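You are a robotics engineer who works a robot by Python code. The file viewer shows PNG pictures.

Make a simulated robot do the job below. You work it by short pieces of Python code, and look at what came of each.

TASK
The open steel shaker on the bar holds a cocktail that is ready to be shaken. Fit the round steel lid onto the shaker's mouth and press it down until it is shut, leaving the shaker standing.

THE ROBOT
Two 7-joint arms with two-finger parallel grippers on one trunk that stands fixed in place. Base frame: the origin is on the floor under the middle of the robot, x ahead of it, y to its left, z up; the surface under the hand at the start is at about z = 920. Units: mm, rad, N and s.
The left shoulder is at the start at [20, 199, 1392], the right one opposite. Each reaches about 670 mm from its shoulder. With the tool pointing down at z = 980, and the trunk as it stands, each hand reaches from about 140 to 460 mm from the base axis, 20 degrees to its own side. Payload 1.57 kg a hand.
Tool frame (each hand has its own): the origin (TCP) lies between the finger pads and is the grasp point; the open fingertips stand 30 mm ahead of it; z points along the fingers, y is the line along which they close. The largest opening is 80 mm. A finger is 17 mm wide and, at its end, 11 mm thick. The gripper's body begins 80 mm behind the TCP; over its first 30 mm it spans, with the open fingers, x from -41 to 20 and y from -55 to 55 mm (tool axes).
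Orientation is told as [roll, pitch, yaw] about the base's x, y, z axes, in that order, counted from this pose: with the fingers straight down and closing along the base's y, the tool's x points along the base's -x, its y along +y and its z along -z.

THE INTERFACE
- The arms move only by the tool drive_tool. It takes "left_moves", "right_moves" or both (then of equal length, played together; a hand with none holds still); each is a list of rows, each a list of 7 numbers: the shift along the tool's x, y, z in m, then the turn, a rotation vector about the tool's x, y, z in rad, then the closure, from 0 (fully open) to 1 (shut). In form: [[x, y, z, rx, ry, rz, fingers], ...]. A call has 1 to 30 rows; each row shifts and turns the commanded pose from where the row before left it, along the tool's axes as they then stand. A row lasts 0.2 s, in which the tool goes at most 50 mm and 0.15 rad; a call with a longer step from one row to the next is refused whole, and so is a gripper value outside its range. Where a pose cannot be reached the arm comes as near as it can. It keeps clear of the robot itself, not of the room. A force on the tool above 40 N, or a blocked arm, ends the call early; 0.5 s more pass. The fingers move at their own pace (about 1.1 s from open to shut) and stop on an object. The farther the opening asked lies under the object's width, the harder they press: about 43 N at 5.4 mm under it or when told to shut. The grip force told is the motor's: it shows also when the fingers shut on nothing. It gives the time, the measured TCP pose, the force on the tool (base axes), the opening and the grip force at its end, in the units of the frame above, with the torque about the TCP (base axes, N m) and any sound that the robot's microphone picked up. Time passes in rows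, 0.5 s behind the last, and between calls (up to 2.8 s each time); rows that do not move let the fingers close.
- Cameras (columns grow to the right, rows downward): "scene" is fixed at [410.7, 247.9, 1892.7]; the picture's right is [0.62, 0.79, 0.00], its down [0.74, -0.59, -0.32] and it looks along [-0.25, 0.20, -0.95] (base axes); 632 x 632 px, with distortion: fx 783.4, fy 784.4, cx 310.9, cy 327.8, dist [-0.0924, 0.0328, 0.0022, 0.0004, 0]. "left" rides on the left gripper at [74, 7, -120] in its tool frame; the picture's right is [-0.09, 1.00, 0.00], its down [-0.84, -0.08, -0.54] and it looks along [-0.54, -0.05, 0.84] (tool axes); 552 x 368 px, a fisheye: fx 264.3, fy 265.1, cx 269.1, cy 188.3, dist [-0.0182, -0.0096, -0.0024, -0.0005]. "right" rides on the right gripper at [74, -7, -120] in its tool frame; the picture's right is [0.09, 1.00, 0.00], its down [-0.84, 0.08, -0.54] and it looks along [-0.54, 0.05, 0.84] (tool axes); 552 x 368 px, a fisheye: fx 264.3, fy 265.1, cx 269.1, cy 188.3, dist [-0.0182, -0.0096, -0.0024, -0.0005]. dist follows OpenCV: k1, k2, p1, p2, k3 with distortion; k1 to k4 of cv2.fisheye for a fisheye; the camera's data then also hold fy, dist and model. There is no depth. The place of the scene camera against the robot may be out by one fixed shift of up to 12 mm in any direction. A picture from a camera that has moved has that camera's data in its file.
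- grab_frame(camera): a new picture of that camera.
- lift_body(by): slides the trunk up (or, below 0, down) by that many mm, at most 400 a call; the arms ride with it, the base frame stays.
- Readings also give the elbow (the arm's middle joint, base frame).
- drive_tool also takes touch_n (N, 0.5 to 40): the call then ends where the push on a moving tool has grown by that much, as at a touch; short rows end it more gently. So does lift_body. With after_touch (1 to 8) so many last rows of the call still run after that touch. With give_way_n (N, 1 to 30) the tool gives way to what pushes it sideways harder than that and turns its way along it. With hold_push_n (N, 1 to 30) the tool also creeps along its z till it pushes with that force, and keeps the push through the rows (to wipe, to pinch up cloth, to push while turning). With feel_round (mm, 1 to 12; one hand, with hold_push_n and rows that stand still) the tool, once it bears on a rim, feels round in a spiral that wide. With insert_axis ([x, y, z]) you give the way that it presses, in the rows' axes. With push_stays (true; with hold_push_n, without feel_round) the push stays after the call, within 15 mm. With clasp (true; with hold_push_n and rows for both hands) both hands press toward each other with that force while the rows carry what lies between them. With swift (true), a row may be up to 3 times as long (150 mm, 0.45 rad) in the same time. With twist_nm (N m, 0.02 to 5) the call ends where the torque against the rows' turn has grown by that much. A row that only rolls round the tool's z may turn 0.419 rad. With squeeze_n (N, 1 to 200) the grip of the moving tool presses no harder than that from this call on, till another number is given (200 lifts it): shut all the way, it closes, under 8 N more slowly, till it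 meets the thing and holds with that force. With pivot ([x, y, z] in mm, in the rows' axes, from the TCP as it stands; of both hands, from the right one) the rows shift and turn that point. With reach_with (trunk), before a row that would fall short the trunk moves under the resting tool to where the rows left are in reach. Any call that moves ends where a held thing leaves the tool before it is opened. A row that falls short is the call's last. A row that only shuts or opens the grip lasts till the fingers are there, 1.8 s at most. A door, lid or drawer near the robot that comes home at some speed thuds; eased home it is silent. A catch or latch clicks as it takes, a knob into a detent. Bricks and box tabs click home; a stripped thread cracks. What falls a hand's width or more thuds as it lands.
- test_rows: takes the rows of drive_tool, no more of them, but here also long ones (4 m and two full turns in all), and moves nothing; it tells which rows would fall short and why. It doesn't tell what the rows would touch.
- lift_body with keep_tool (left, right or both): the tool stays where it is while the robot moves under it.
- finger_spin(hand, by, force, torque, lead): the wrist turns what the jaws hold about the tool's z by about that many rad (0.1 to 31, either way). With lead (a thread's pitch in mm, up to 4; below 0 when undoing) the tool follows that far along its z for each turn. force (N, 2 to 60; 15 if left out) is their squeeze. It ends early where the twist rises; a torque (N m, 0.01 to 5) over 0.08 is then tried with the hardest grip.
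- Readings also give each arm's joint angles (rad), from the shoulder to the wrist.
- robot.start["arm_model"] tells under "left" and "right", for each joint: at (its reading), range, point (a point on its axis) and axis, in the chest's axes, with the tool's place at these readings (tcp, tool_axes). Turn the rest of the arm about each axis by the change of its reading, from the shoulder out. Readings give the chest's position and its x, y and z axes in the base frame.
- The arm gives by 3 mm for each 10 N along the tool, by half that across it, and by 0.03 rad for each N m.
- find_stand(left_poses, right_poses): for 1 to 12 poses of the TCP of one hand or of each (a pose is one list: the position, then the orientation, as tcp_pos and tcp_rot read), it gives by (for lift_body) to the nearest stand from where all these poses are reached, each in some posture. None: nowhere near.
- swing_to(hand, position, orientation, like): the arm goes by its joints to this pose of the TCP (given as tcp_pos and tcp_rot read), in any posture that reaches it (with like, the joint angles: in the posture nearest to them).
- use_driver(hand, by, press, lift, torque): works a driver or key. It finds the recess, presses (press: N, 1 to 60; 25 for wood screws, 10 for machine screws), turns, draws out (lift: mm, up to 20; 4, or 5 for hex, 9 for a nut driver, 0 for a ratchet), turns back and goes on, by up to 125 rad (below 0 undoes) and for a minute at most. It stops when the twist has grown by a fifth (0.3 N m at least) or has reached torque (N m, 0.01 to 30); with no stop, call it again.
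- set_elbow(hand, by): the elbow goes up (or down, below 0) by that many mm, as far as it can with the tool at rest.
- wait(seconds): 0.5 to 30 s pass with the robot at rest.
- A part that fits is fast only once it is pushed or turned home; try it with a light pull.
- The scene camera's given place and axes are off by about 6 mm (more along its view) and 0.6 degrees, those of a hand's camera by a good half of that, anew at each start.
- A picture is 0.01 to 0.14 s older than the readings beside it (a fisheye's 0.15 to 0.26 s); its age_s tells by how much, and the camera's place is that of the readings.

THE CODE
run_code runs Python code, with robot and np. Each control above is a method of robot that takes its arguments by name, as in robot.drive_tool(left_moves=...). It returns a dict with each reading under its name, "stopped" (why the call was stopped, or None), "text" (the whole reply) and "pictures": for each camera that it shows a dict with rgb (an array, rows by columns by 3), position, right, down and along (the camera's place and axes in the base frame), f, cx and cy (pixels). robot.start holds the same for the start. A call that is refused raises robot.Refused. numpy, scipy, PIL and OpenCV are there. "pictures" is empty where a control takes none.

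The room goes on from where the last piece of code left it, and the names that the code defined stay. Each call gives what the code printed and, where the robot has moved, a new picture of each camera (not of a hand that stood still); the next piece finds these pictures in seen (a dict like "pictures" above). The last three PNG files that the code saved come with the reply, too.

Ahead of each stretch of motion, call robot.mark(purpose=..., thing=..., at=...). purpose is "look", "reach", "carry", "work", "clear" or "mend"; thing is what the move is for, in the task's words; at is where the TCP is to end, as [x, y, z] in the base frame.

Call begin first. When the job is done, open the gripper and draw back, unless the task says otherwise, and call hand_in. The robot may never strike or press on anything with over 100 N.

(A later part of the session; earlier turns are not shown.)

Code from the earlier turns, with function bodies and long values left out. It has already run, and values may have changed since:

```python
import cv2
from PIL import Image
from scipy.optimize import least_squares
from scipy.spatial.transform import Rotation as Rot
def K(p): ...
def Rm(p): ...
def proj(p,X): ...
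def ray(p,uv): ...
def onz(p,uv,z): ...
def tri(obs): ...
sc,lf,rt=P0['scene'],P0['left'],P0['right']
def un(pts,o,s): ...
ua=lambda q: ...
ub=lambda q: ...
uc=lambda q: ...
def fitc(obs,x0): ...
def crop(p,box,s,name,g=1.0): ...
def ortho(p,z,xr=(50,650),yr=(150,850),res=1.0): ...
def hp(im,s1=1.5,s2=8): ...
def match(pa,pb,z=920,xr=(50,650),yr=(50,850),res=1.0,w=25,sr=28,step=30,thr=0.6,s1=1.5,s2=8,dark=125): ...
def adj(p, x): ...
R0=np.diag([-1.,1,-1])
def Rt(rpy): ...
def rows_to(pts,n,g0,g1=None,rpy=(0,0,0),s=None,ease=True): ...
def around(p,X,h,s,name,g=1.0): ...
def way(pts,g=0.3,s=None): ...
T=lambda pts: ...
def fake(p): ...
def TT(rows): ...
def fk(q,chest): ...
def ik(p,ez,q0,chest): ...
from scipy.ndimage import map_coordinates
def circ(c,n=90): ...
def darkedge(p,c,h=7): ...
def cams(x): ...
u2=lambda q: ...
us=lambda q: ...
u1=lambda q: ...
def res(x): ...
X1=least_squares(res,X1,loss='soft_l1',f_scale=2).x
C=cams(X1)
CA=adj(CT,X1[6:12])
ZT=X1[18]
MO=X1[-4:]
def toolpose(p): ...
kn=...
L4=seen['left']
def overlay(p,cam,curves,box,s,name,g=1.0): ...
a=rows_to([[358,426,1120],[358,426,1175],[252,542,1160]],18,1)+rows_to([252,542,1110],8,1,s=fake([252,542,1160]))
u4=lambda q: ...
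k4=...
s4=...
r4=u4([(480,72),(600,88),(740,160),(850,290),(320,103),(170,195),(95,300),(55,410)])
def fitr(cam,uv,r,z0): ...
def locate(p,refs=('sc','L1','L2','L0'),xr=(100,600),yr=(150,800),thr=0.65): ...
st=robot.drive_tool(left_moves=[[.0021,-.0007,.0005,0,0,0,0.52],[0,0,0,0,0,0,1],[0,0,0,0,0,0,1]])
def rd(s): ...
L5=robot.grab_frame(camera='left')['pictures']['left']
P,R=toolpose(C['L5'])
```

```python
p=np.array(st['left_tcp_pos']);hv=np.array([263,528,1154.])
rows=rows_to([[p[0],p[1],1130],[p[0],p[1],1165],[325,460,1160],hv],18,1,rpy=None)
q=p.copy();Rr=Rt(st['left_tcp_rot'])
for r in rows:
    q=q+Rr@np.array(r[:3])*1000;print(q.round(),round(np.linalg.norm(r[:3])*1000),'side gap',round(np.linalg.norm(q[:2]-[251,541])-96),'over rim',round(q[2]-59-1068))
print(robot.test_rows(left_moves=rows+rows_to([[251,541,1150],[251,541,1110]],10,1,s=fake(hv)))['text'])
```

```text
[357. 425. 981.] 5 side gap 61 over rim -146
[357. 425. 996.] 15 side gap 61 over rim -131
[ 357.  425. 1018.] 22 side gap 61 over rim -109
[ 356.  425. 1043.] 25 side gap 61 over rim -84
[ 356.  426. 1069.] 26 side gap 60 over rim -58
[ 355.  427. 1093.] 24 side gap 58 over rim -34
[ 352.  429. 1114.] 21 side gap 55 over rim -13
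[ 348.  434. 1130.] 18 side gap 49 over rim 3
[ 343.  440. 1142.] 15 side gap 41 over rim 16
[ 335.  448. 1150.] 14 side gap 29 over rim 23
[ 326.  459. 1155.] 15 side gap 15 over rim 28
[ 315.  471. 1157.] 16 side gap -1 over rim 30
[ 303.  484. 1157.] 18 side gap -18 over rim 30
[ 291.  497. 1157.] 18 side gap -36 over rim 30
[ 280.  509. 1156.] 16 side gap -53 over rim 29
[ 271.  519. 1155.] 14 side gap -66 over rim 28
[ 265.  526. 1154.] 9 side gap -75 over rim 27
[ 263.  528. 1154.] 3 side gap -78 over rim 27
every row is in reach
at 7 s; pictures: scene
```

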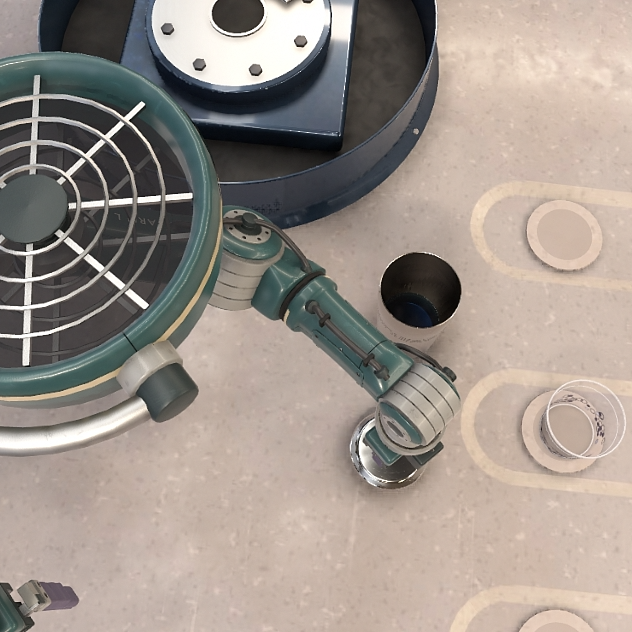

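```python
robot.mark(purpose='carry',thing='round steel lid',at=hv.tolist())
st=robot.drive_tool(left_moves=rows);rd(st)
L6=robot.grab_frame(camera='left')['pictures']['left'];S6=robot.grab_frame(camera='scene')['pictures']['scene'];R6=robot.grab_frame(camera='right')['pictures']['right']
C['L6']=locate(L6,xr=(50,600),yr=(200,900));P,R=toolpose(C['L6']);print(P,Rot.from_matrix(R@R0.T).as_rotvec()*1000,'mouth in tool',R.T@(MO[:3]-P))
overlay(L6,CA,[circ([0,0,16,15.3]),circ([0,0,38.7,39.9]),circ([0,0,51,48]),(circ(MO)-P)@R],(195,45,365,215),6,'a.png')
overlay(S6,C['sc'],[circ(MO),circ([0,0,38.7,39.9])@R.T+P],(355,205,505,370),6,'b.png')
Image.fromarray(R6['rgb']).save('c.png')
```

```text
{'stopped': None, 'clock': 10.7, 'left_tcp_pos': [261.7, 527.9, 1154.5], 'left_tcp_rot': [0.002, 0.002, 0.001], 'left_ft_force': [-0.3, -0.2, -0.6], 'left_moment': [-0.02, 0.01, 0.02], 'left_finger_gap': 27.7, 'left_finger_force': 42.8, 'left_joint angles': [1.218, 1.436, -0.806, 1.152, 1.347, -1.929, -0.342], 'left_elbow': [73.5, 435.0, 1293.0], "left joints allow a turn about the tool's z of": [2.618, -3.316]}
[]
n 611 [0.3  2.34 1.37 0.06 0.01 0.13] 0.3227882672189253
[ 265.16  528.31 1155.23] [ 3.94  2.4  -0.21] mouth in tool [12.91 13.9  87.46]
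at 11 s; pictures: scene, left, a.png, b.png, c.png
```

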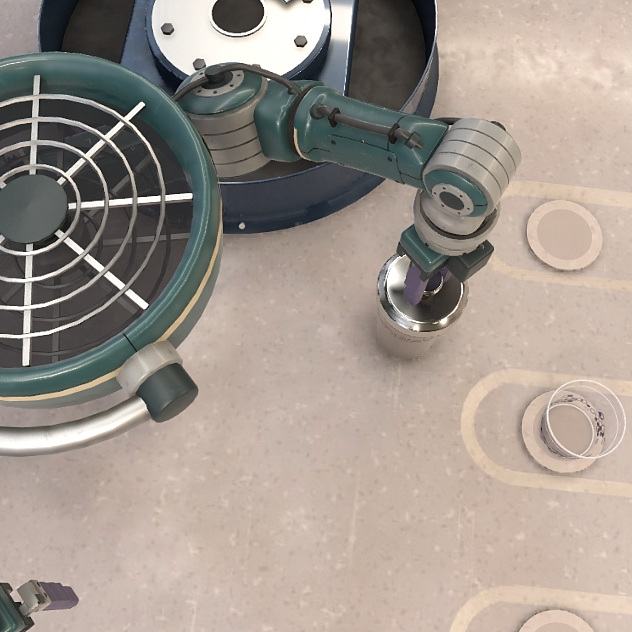

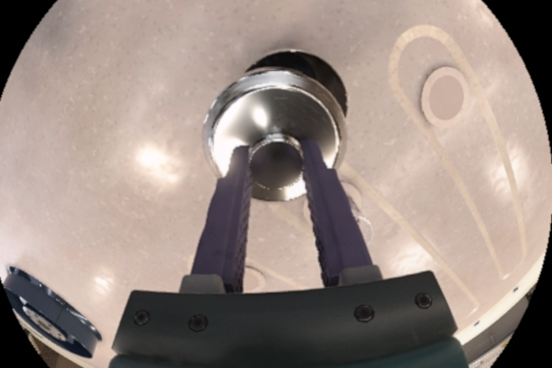

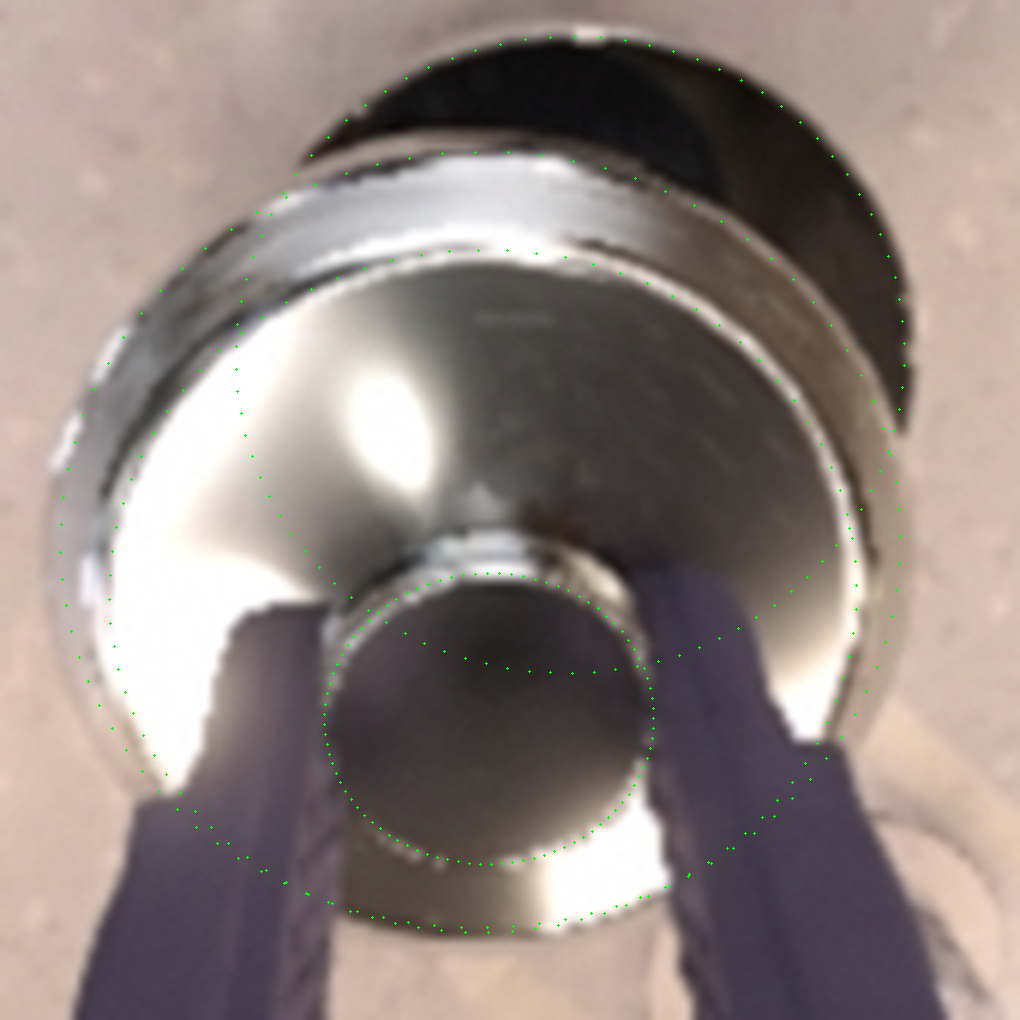

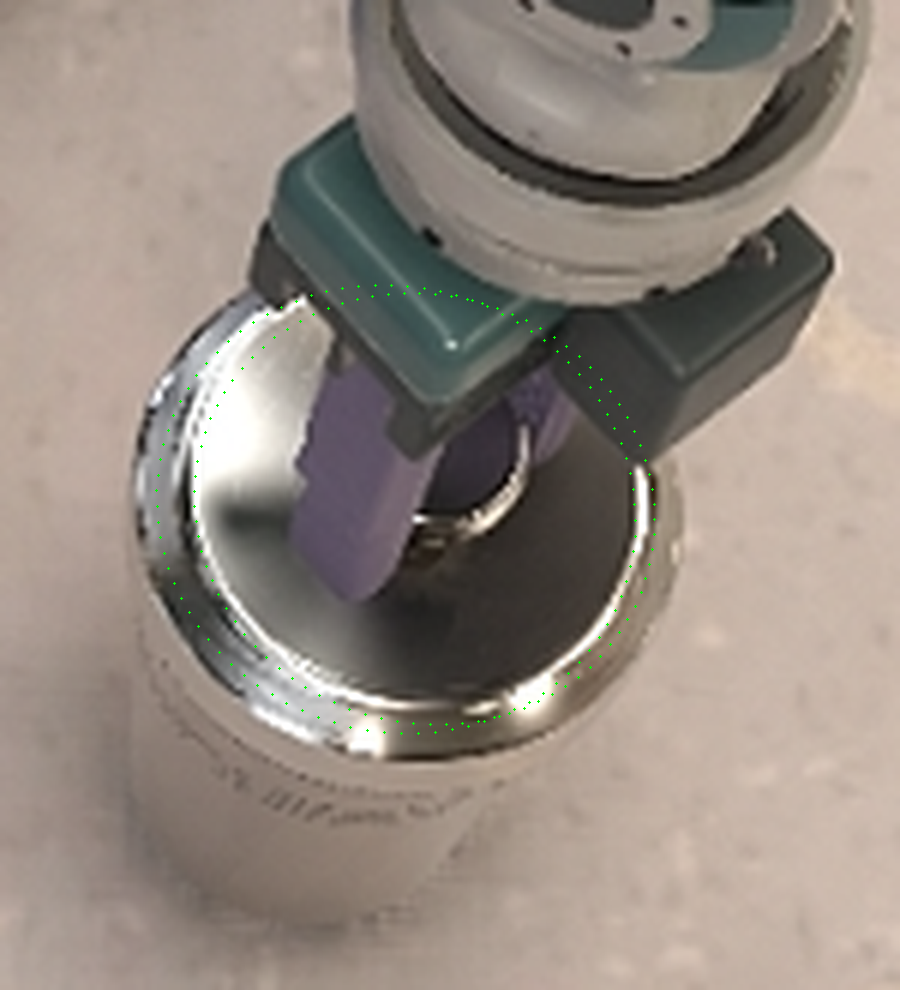

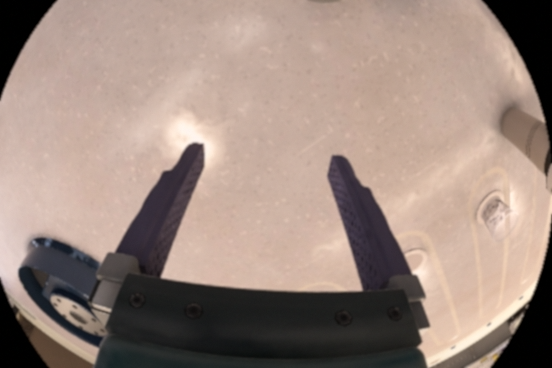

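```python
L7=robot.grab_frame(camera='left')['pictures']['left'];S7=robot.grab_frame(camera='scene')['pictures']['scene']
print(L6['position'],L7['position'],L7['age_s'])
m=match(L6,L7);print('shift px',np.median(m[:,2:4]-m[:,:2],0))
m=match(sc,S7);print('scene shift px',np.median(m[:,2:4]-m[:,:2],0))
def ridge(p,cam,pts,h=4,kind='peak',cmin=15):
    g=cv2.cvtColor(p['rgb'],cv2.COLOR_RGB2GRAY).astype(float);uv=proj(cam,pts);t=np.roll(uv,-1,0)-np.roll(uv,1,0)
    n=np.c_[t[:,1],-t[:,0]];n/=np.linalg.norm(n,axis=1)[:,None];n*=np.sign(((uv-uv.mean(0))*n).sum(1))[:,None]
    s=np.arange(-h,h,0.1);out=[]
    for a,b in zip(uv,n):
        q=a+s[:,None]*b;v=map_coordinates(g,[q[:,1],q[:,0]],order=3);i=v.argmax()
        if v[i]-v[:i+1].min()>cmin and v[i]-v[i:].min()>cmin: out.append(q[i])
    return np.array(out)
def fitz(cam,uv,z,c0):
    f=lambda x:np.linalg.norm(onz(cam,uv,z)[:,:2]-x[:2],axis=1)-x[2]
    q=least_squares(f,c0,loss='cauchy',f_scale=0.4);return q.x,len(uv),np.median(abs(q.fun)).round(2)
print('lid on table, scene',fitz(C['sc'],ridge(sc,C['sc'],circ([357,426.6,939.6,40]),3,cmin=40),939.6,[357,426,40]))
e=ridge(S7,C['sc'],circ([263,528.5,1117,40]),3.5,cmin=40)
for z in (1113,1117,1121):print('lid now, scene',z,fitz(C['sc'],e,z,[263,528,40]))
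e=ridge(L7,CA,circ([0,0,38,40]),3,cmin=40)
for z in (36,38,40):print('lid in tool',z,fitz(CA,e,z,[0,0,40]))
q=dict(CA);q['rgb']=L7['rgb'];e=darkedge(q,[12.9,14,87.5,44.2],5);e=e[(e[:,1]<112)&(e[:,1]<70+(e[:,0]-250)*0.5)&(e[:,0]>255)]
for z in (85,87.5,90):print('mouth in tool',z,fitz(CA,e,z,[13,14,44]))
print(fitr(CA,e,44.2,87))
crop(R6,(490,90,552,210),8,'a.png');crop(S7,(365,235,480,350),8,'b.png')
```

```text
[ 189.2  534.3 1276. ] [ 189.2  534.3 1276. ] 0.228
shift px [ 0.01 -0.  ]
scene shift px [ 0.01 -0.02]
lid on table, scene (array([356.99, 426.63,  39.36]), 58, np.float64(0.18))
lid now, scene 1113 (array([262.03, 530.51,  38.94]), 51, np.float64(0.27))
lid now, scene 1117 (array([262.85, 529.  ,  38.74]), 51, np.float64(0.27))
lid now, scene 1121 (array([263.66, 527.5 ,  38.53]), 51, np.float64(0.27))
lid in tool 36 (array([ 2.11,  0.02, 38.91]), 19, np.float64(0.04))
lid in tool 38 (array([ 1.21, -0.01, 39.43]), 19, np.float64(0.04))
lid in tool 40 (array([ 0.3 , -0.05, 39.95]), 19, np.float64(0.05))
mouth in tool 85 (array([13.28, 14.71, 44.02]), 32, np.float64(0.17))
mouth in tool 87.5 (array([12.56, 14.86, 44.57]), 32, np.float64(0.17))
mouth in tool 90 (array([11.85, 15.01, 45.13]), 32, np.float64(0.17))
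(array([12.99, 14.63, 85.28]), np.float64(0.33284743985220894))
at 11 s; pictures: a.png, b.png
```

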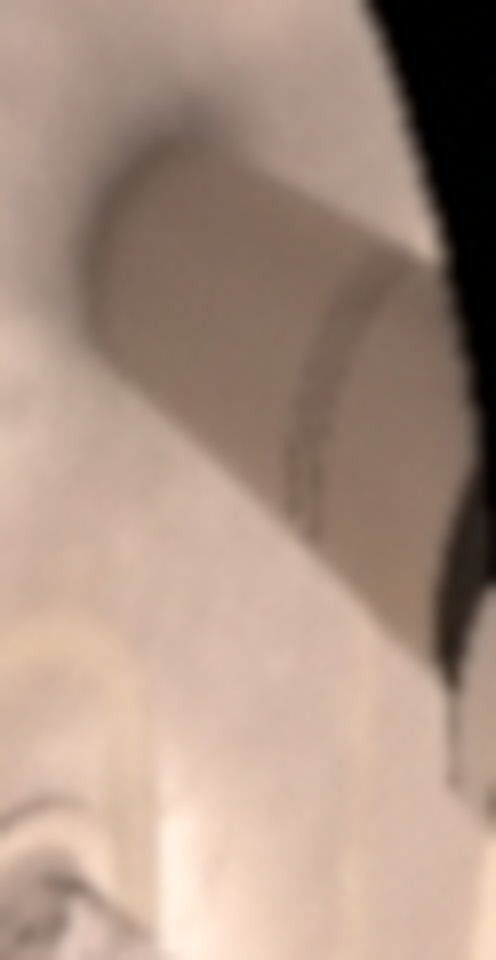

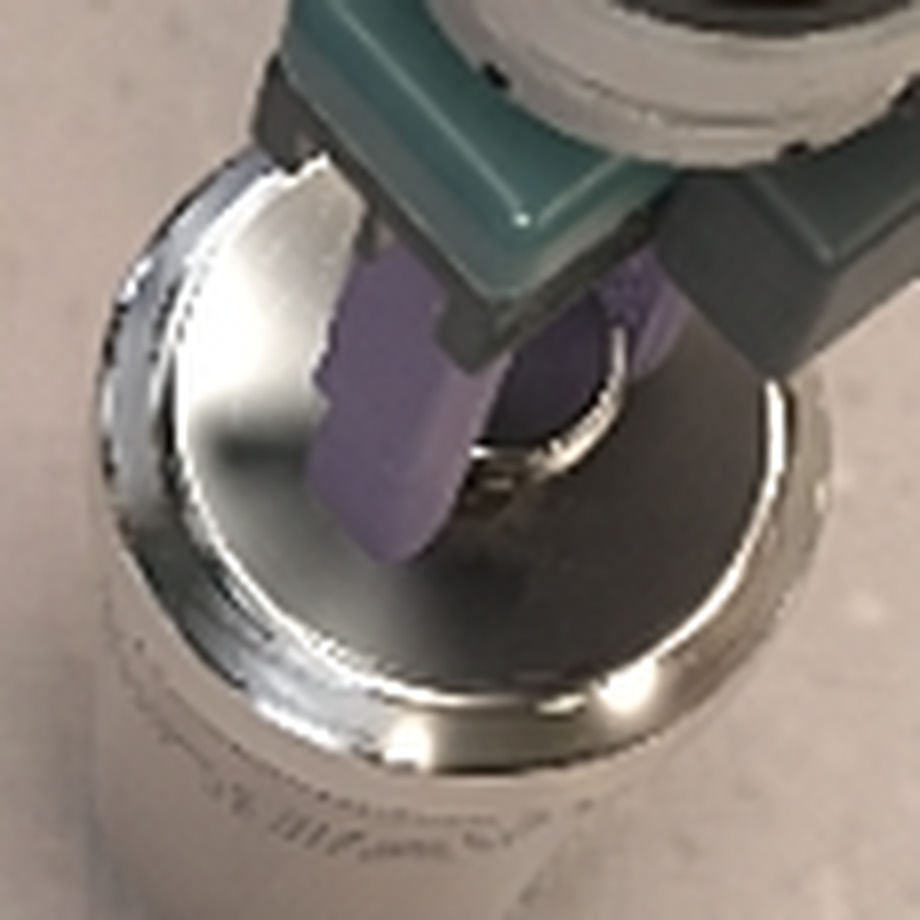

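```python
p=np.array(st['left_tcp_pos']);tg=p+[-11.7,14.3,-20]
robot.mark(purpose='carry',thing='round steel lid',at=tg.round(1).tolist())
st=robot.drive_tool(left_moves=rows_to([tg+[0,0,16],tg],6,1,rpy=None));rd(st)
def look(tag,zl):
    L=robot.grab_frame(camera='left')['pictures']['left'];Sx=robot.grab_frame(camera='scene')['pictures']['scene'];Rx=robot.grab_frame(camera='right')['pictures']['right']
    C[tag]=locate(L,xr=(50,600),yr=(200,900));P,R=toolpose(C[tag]);print(P,Rot.from_matrix(R@R0.T).as_rotvec()*1000,'mouth in tool',R.T@(MO[:3]-P))
    z=P[2]-zl;e=ridge(Sx,C['sc'],circ([MO[0],MO[1],z,39]),3.5,cmin=40);print('lid, scene',z,fitz(C['sc'],e,z,[252,542,40]),'mouth',MO)
    print('lid in tool',fitz(CA,ridge(L,CA,circ([0,0,38,40]),3,cmin=40),38,[0,0,40]))
    overlay(L,CA,[circ([0,0,16,15.3]),circ([0,0,38.7,39.9]),(circ(MO)-P)@R],(195,45,365,215),6,'a.png')
    crop(Sx,(365,235,480,365),7,'b.png');crop(Rx,(490,90,552,210),7,'c.png');return L,Sx,Rx
L8,S8,R8=look('L8',37.7)
```

```text
{'stopped': None, 'clock': 12.3, 'left_tcp_pos': [249.8, 541.9, 1133.0], 'left_tcp_rot': [0.002, 0.002, 0.001], 'left_ft_force': [-0.2, -0.1, 0.2], 'left_moment': [0.01, 0.01, -0.01], 'left_finger_gap': 27.7, 'left_finger_force': 43.1, 'left_joint angles': [1.134, 1.492, -0.84, 1.131, 1.408, -1.826, -0.394], 'left_elbow': [63.1, 436.1, 1293.7], "left joints allow a turn about the tool's z of": [2.618, -3.316]}
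[]
n 652 [ 1.15  0.83 -1.84  0.03  0.09  0.14] 0.3419662591445416
[ 250.82  544.66 1136.22] [ 4.27  3.21 -0.35] mouth in tool [-1.45 -2.38 68.35]
lid, scene 1098.5167695373773 (array([251.47, 542.85,  38.61]), 44, np.float64(0.21)) mouth [ 252.05  542.56 1067.86   44.19]
lid in tool (array([ 1.45,  0.2 , 39.1 ]), 19, np.float64(0.05))
at 12 s; pictures: scene, left, a.png, b.png, c.png
```

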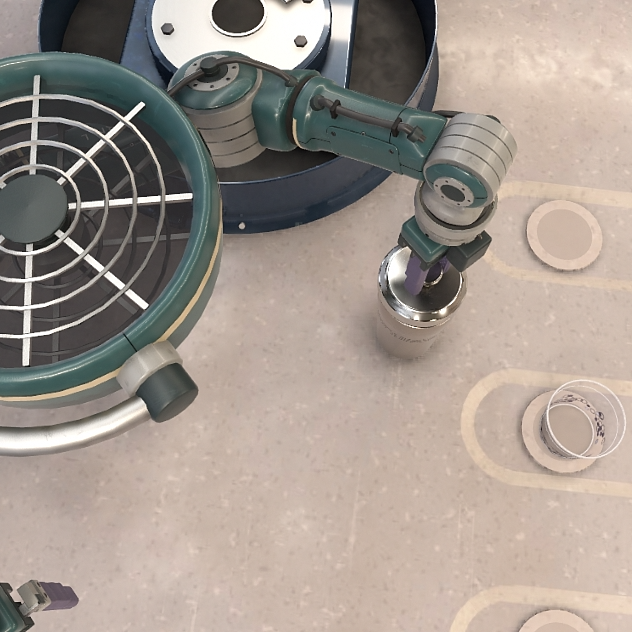

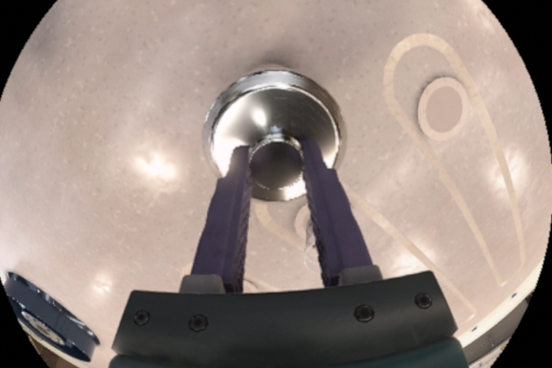

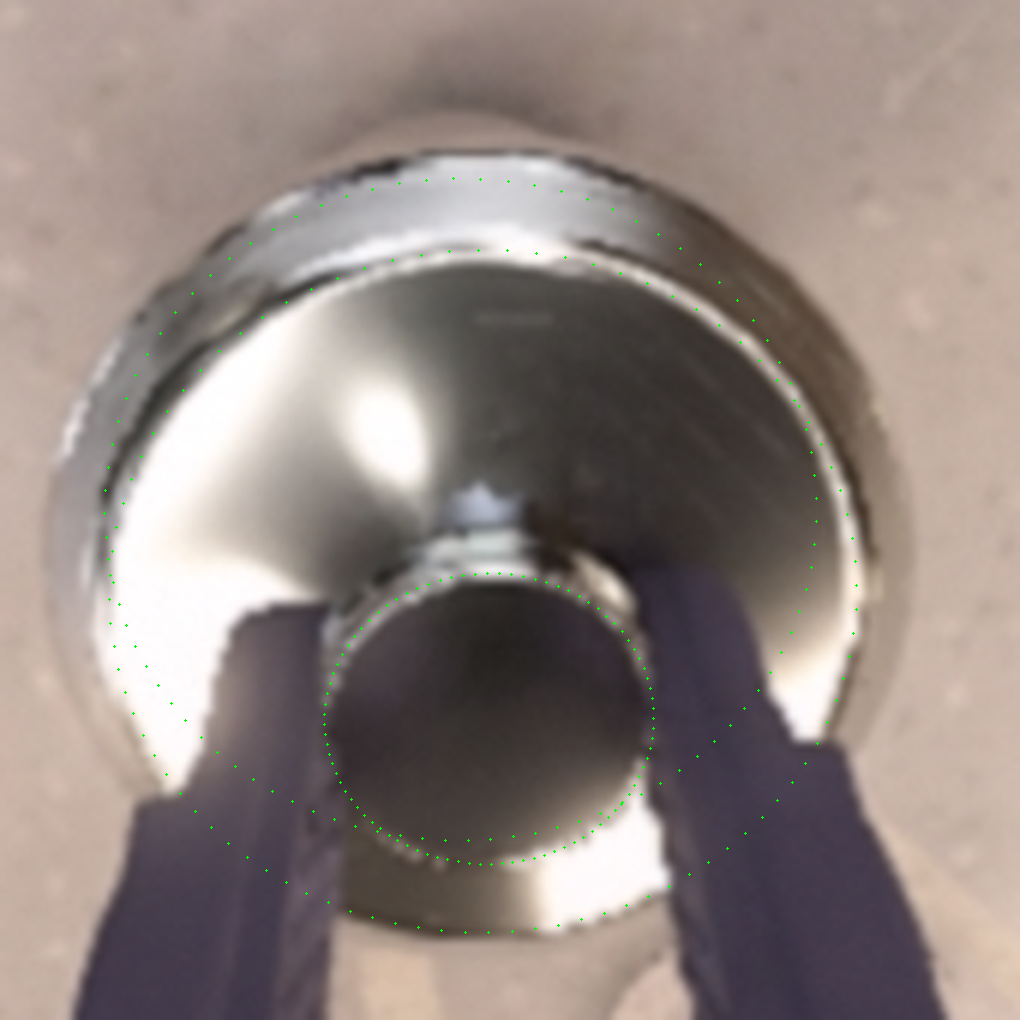

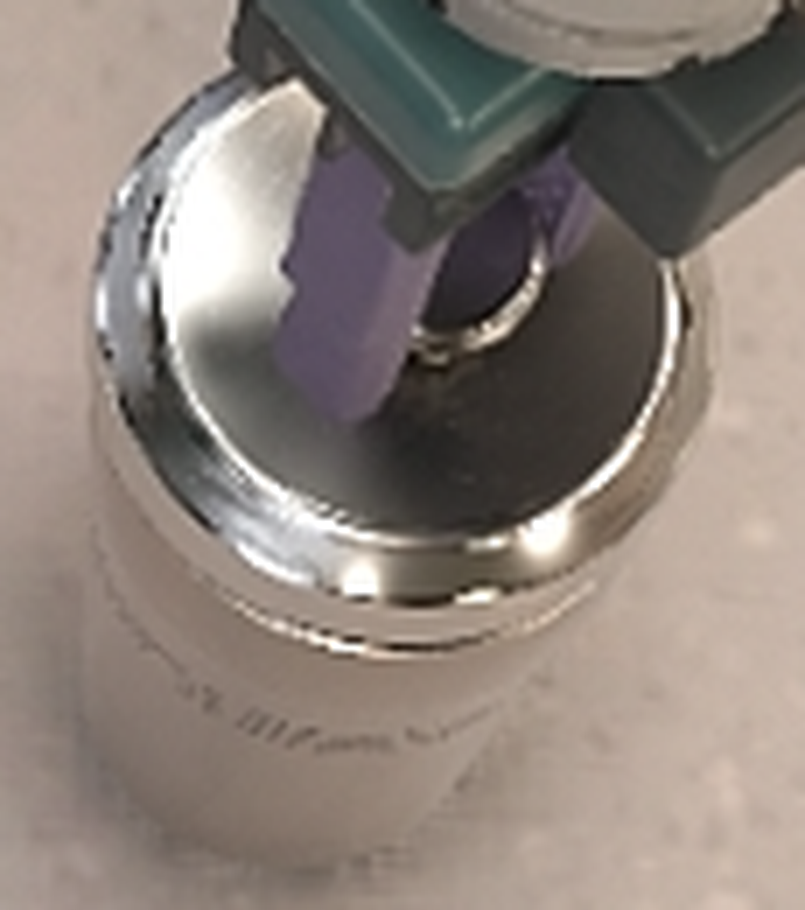

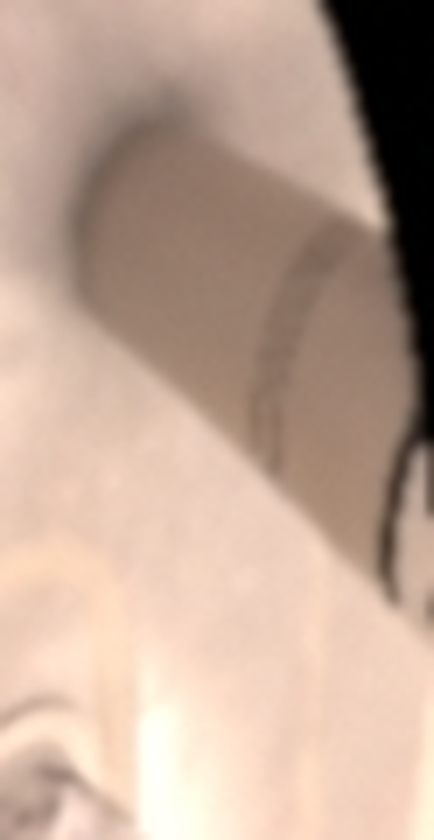

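```python
robot.mark(purpose='carry',thing='round steel lid',at=[250.8,540.8,1114])
rows=[[-.001,-.0011,.002,0,0,0,1]]+[[0,0,.002,0,0,0,1]]*13
st=robot.drive_tool(left_moves=rows,touch_n=4);rd(st)
L9,S9,R9=look('L9',37.7)
```

```text
{'stopped': "stopped in row 12 (left hand): the force on the tool changed by as much as was asked; the commanded pose now lies on the row's line, as far along as the tool got", 'clock': 15.1, 'left_tcp_pos': [250.8, 541.2, 1115.1], 'left_tcp_rot': [0.002, 0.002, 0.001], 'left_ft_force': [0.9, -0.2, 0.0], 'left_moment': [-0.02, -0.01, -0.04], 'left_finger_gap': 27.7, 'left_finger_force': 42.7, 'left_joint angles': [1.07, 1.508, -0.871, 1.15, 1.459, -1.742, -0.377], 'left_elbow': [60.0, 434.4, 1291.9], "left joints allow a turn about the tool's z of": [2.618, -3.316]}
["stopped in row 12 (left hand): the force on the tool changed by as much as was asked; the commanded pose now lies on the row's line, as far along as the tool got"]
n 641 [2.44 0.72 0.4  0.11 0.09 0.05] 0.36090793076240857
[ 252.86  543.24 1116.39] [4.8  3.33 0.17] mouth in tool [ 0.65 -0.91 48.53]
lid, scene 1078.6861931216629 (array([252.72, 542.75,  38.8 ]), 45, np.float64(0.23)) mouth [ 252.05  542.56 1067.86   44.19]
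lid in tool (array([ 1.68,  0.4 , 38.79]), 19, np.float64(0.05))
at 15 s; pictures: scene, left, a.png, b.png, c.png
```

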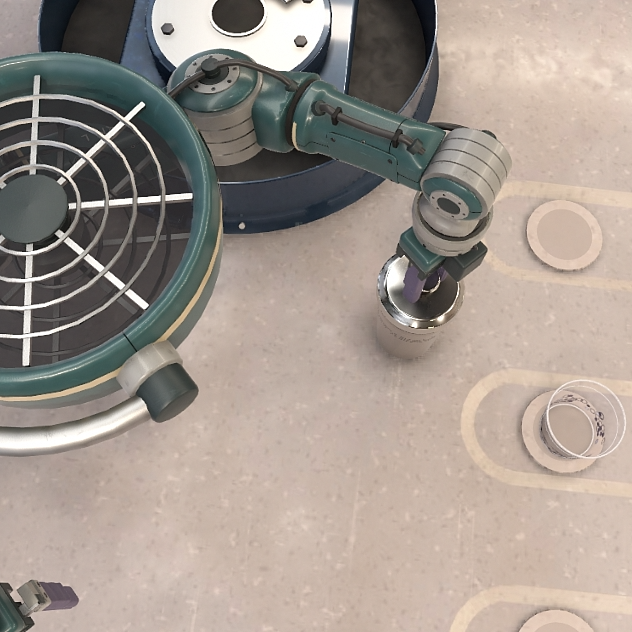

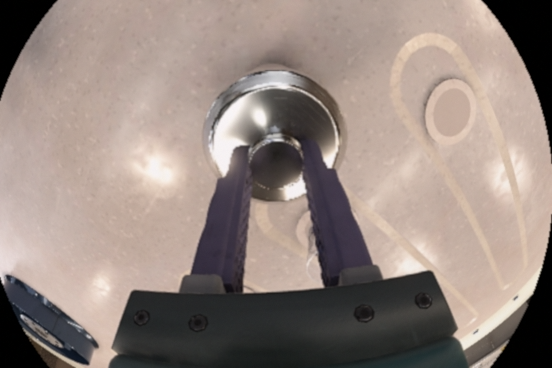

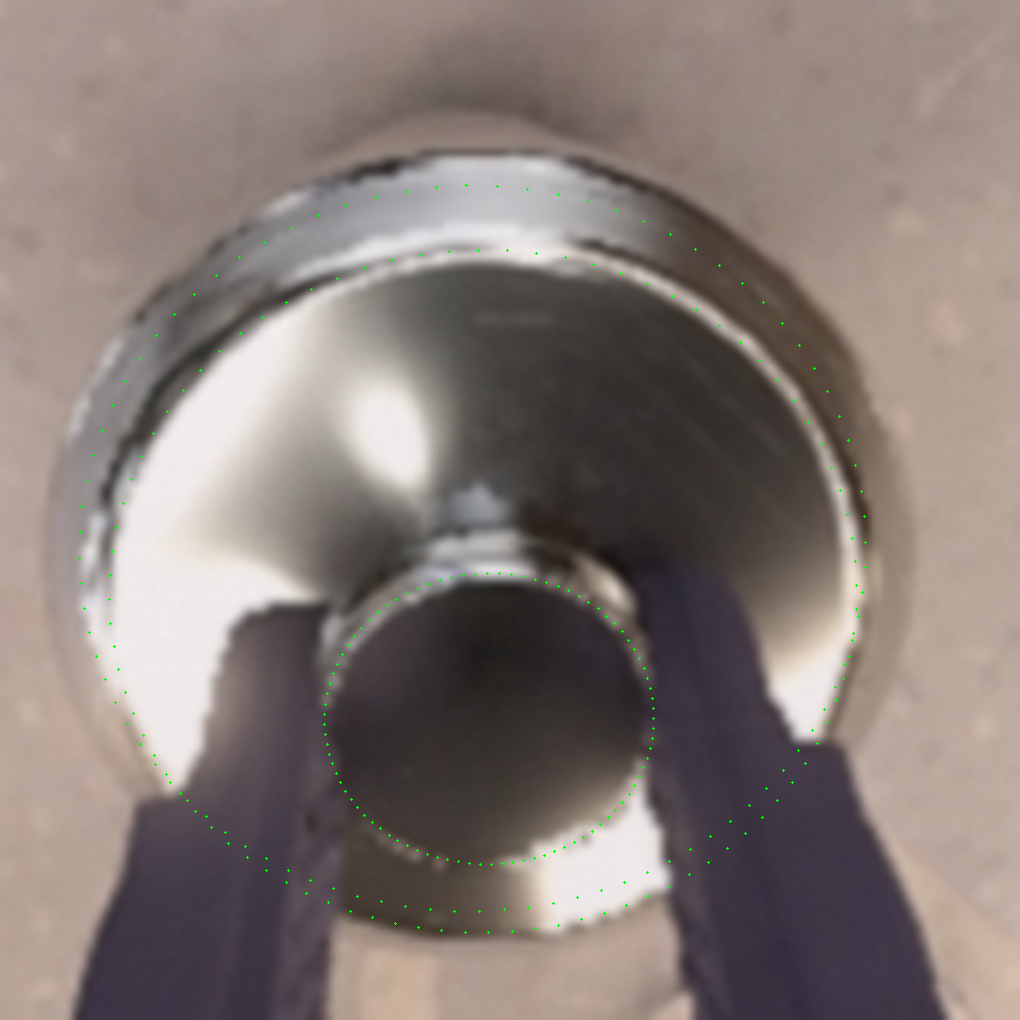

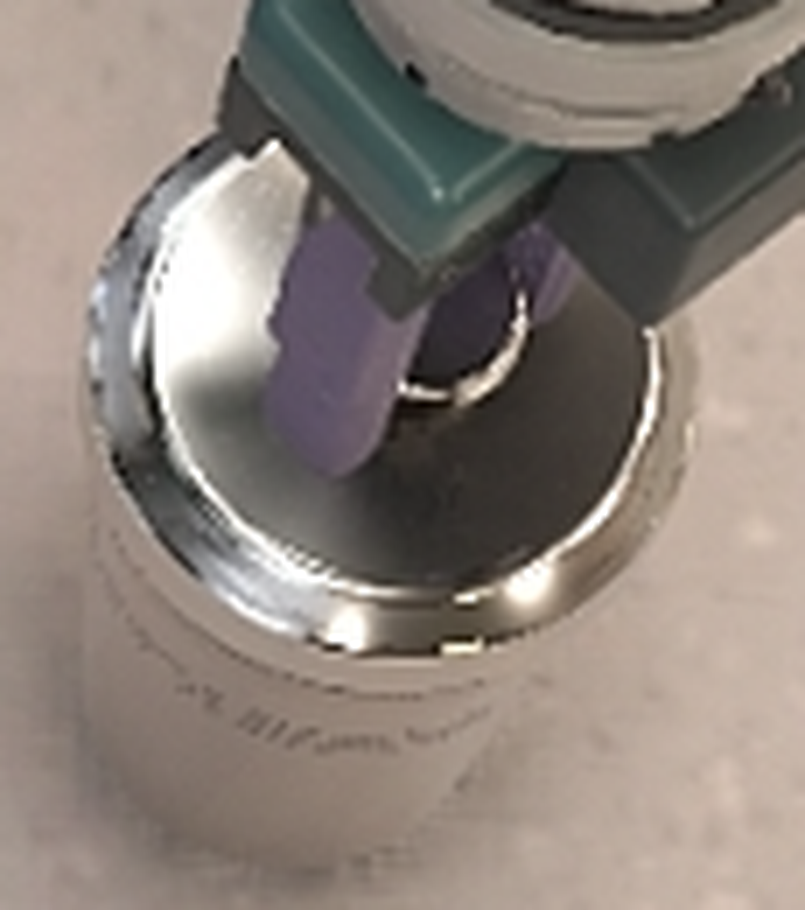

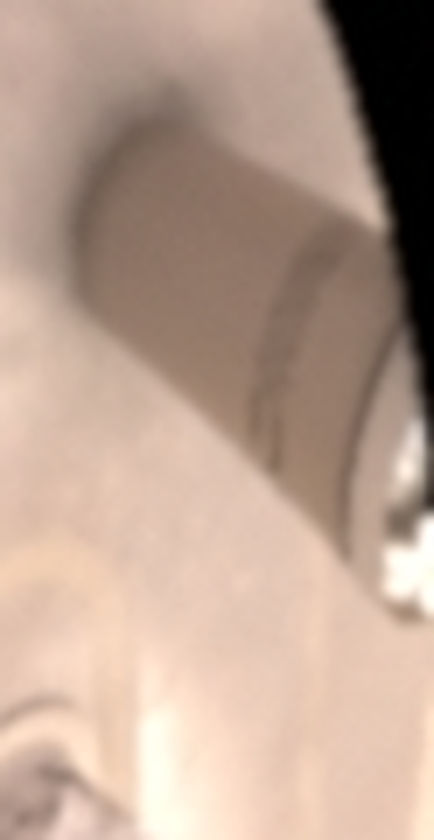

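```python
robot.mark(purpose='work',thing='round steel lid',at=[250.8,541.2,1112])
st=robot.drive_tool(left_moves=[[0,0,0,0,0,0,1]]*10,hold_push_n=30);rd(st)
L10,S10,R10=look('L10',37.7)
```

```text
{'stopped': None, 'clock': 17.2, 'left_tcp_pos': [251.7, 541.3, 1112.3], 'left_tcp_rot': [-0.002, -0.002, 0.002], 'left_ft_force': [-0.3, -5.1, 28.3], 'left_mean force': [-0.09, -4.25, 24.59], 'left_moment': [-0.07, 0.18, 0.02], 'left_finger_gap': 27.7, 'left_finger_force': 43.1, 'left_joint angles': [1.051, 1.518, -0.874, 1.162, 1.48, -1.723, -0.37], 'left_elbow': [55.2, 435.8, 1289.2], "left joints allow a turn about the tool's z of": [2.618, -3.316]}
['heard: snap']
n 632 [ 0.92  1.64 -1.1   0.04 -0.02  0.11] 0.32370771746959315
[ 253.19  543.7  1115.11] [ 1.42 -1.74  1.03] mouth in tool [ 1.22 -1.2  47.26]
lid, scene 1077.4137193553713 (array([252.61, 543.28,  39.12]), 45, np.float64(0.4)) mouth [ 252.05  542.56 1067.86   44.19]
lid in tool (array([ 1.55,  0.27, 38.99]), 19, np.float64(0.04))
at 17 s; pictures: scene, a.png, b.png, c.png
```

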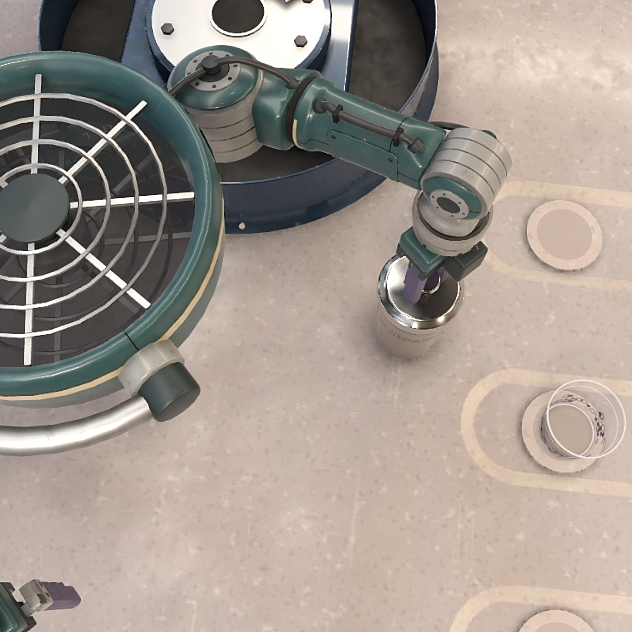

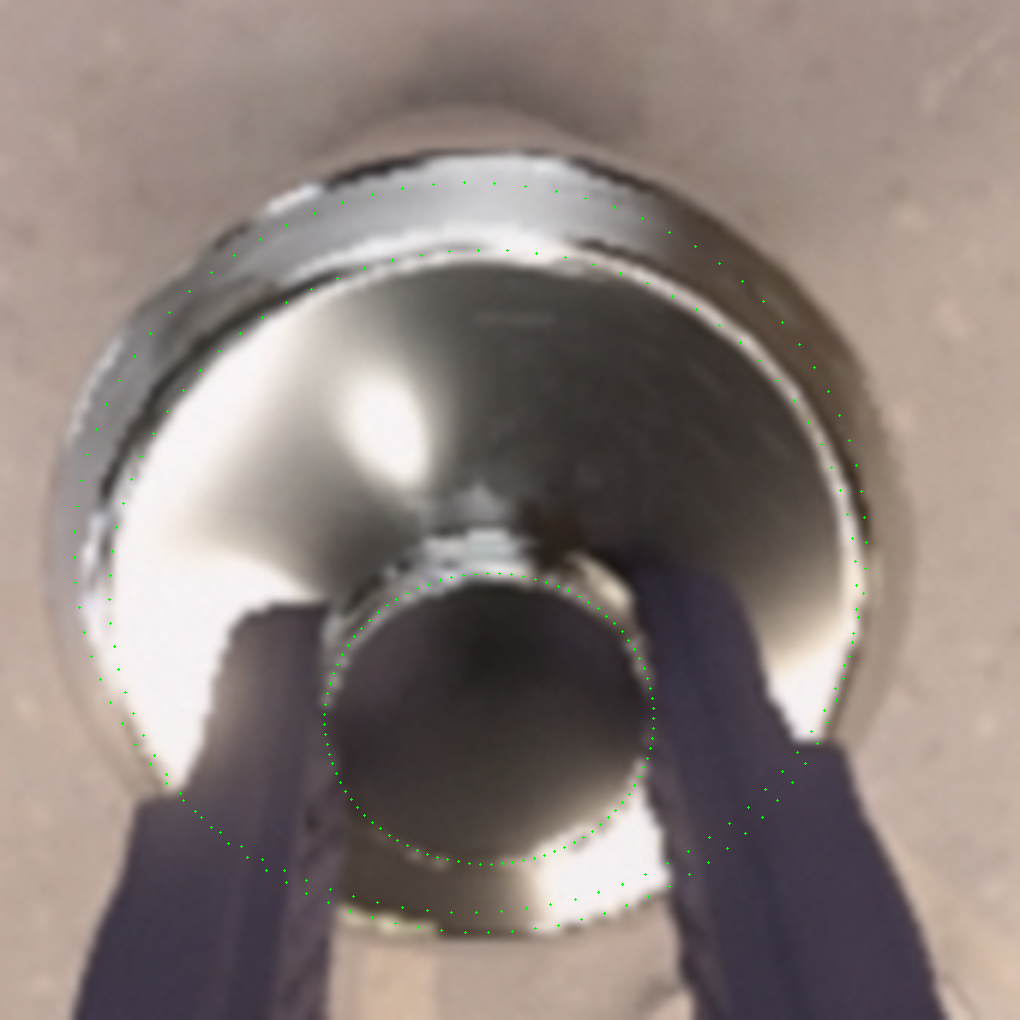

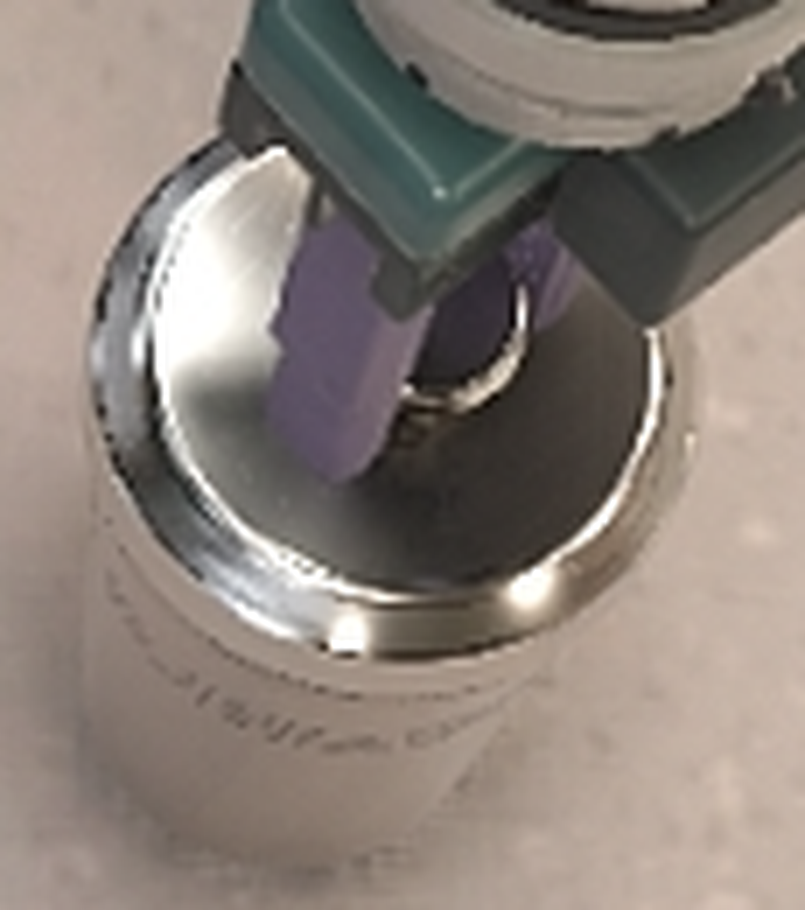

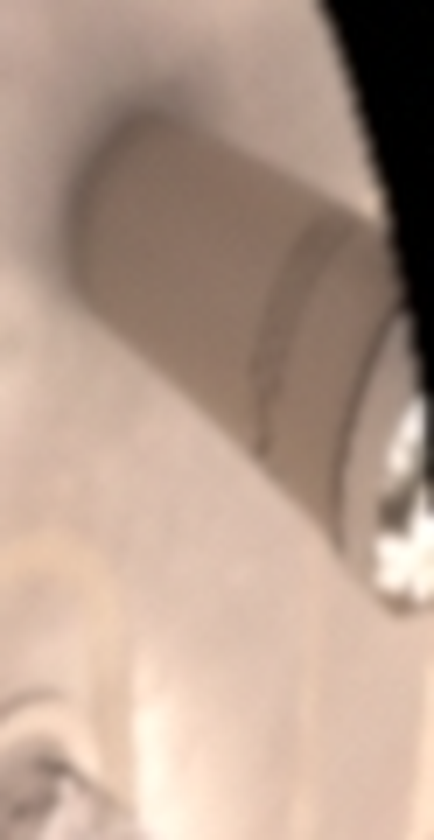

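```python
robot.mark(purpose='work',thing='round steel lid',at=[251,541.3,1117])
st=robot.drive_tool(left_moves=[[0,0,-.0015,0,0,0,1]]*3+[[0,0,0,0,0,0,1]]*4);rd(st)
L11,S11,R11=look('L11',37.7)
```

```text
{'stopped': None, 'clock': 18.7, 'left_tcp_pos': [251.7, 541.2, 1112.3], 'left_tcp_rot': [-0.002, -0.002, 0.002], 'left_ft_force': [0.2, -2.9, 17.0], 'left_mean force': [1.12, -2.89, 16.43], 'left_moment': [-0.08, 0.04, 0.02], 'left_finger_gap': 27.7, 'left_finger_force': 42.8, 'left_joint angles': [1.052, 1.517, -0.871, 1.159, 1.475, -1.726, -0.374], 'left_elbow': [58.2, 438.9, 1292.6], "left joints allow a turn about the tool's z of": [2.618, -3.316]}
[]
n 638 [ 0.71  1.55 -1.17  0.02  0.01  0.11] 0.3066183340591996
[ 253.17  543.56 1115.13] [ 2.69 -1.88  1.15] mouth in tool [ 1.21 -1.12 47.27]
lid, scene 1077.4320933806919 (array([252.52, 543.03,  39.34]), 45, np.float64(0.37)) mouth [ 252.05  542.56 1067.86   44.19]
lid in tool (array([ 1.78,  0.48, 38.7 ]), 19, np.float64(0.04))
at 19 s; pictures: scene, a.png, b.png, c.png
```

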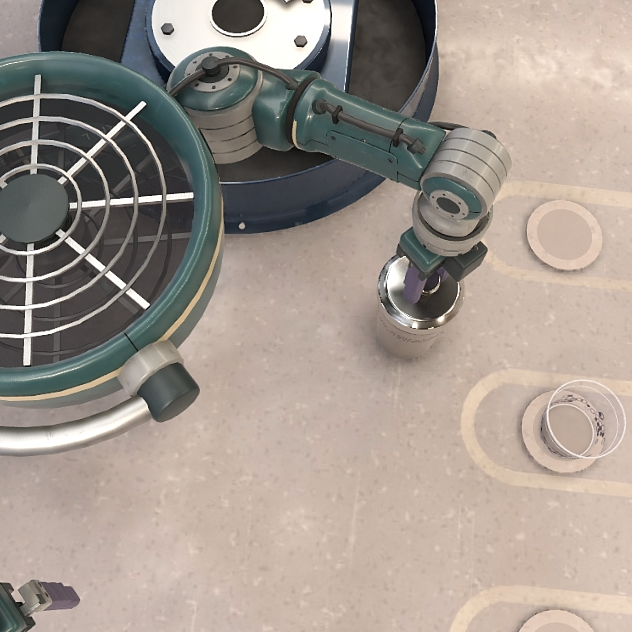

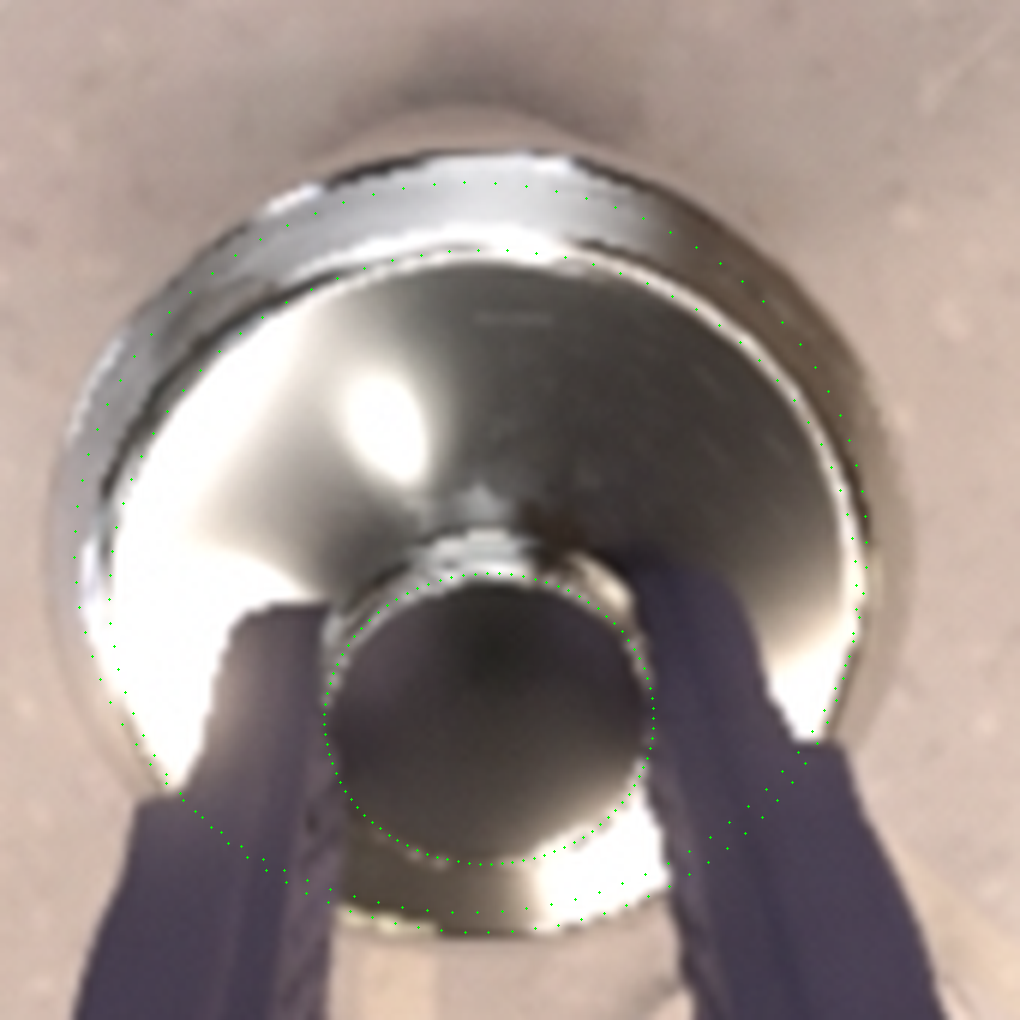

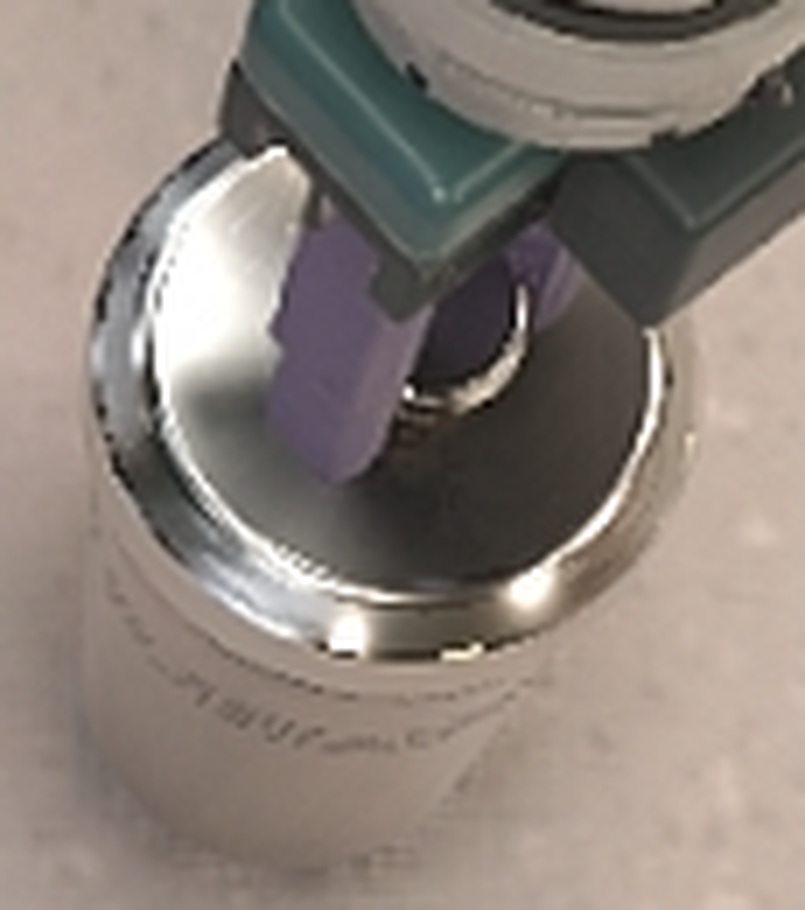

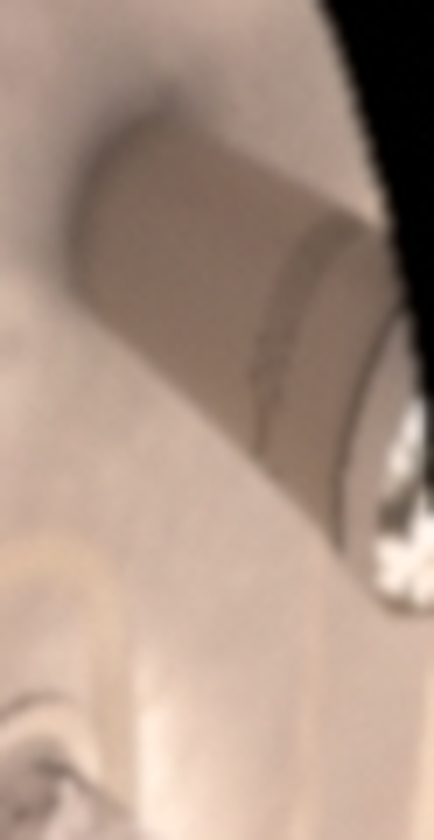

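```python
robot.mark(purpose='work',thing='round steel lid',at=[251,541.3,1116])
st=robot.drive_tool(left_moves=[[0,0,-.003,0,0,0,1]]*3+[[0,0,-.002,0,0,0,1]]+[[0,0,0,0,0,0,1]]*4);rd(st)
L12,S12,R12=look('L12',37.7)
```

```text
{'stopped': None, 'clock': 20.4, 'left_tcp_pos': [251.4, 541.1, 1117.3], 'left_tcp_rot': [0.0, 0.005, -0.001], 'left_ft_force': [0.9, 0.3, -4.3], 'left_mean force': [-0.08, -0.15, -4.54], 'left_moment': [0.03, -0.03, 0.0], 'left_finger_gap': 27.7, 'left_finger_force': 43.5, 'left_joint angles': [1.065, 1.511, -0.86, 1.157, 1.457, -1.749, -0.375], 'left_elbow': [57.1, 434.2, 1290.4], "left joints allow a turn about the tool's z of": [2.618, -3.316]}
[]
n 655 [2.5  0.53 0.46 0.03 0.03 0.15] 0.34081476458318605
[ 251.89  542.52 1117.99] [ 4.2   3.64 -0.28] mouth in tool [-0.33 -0.17 50.14]
lid, scene 1080.2923942279508 (array([251.92, 541.7 ,  38.57]), 46, np.float64(0.21)) mouth [ 252.05  542.56 1067.86   44.19]
lid in tool (array([ 1.34,  0.13, 39.25]), 19, np.float64(0.05))
at 20 s; pictures: scene, a.png, b.png, c.png
```

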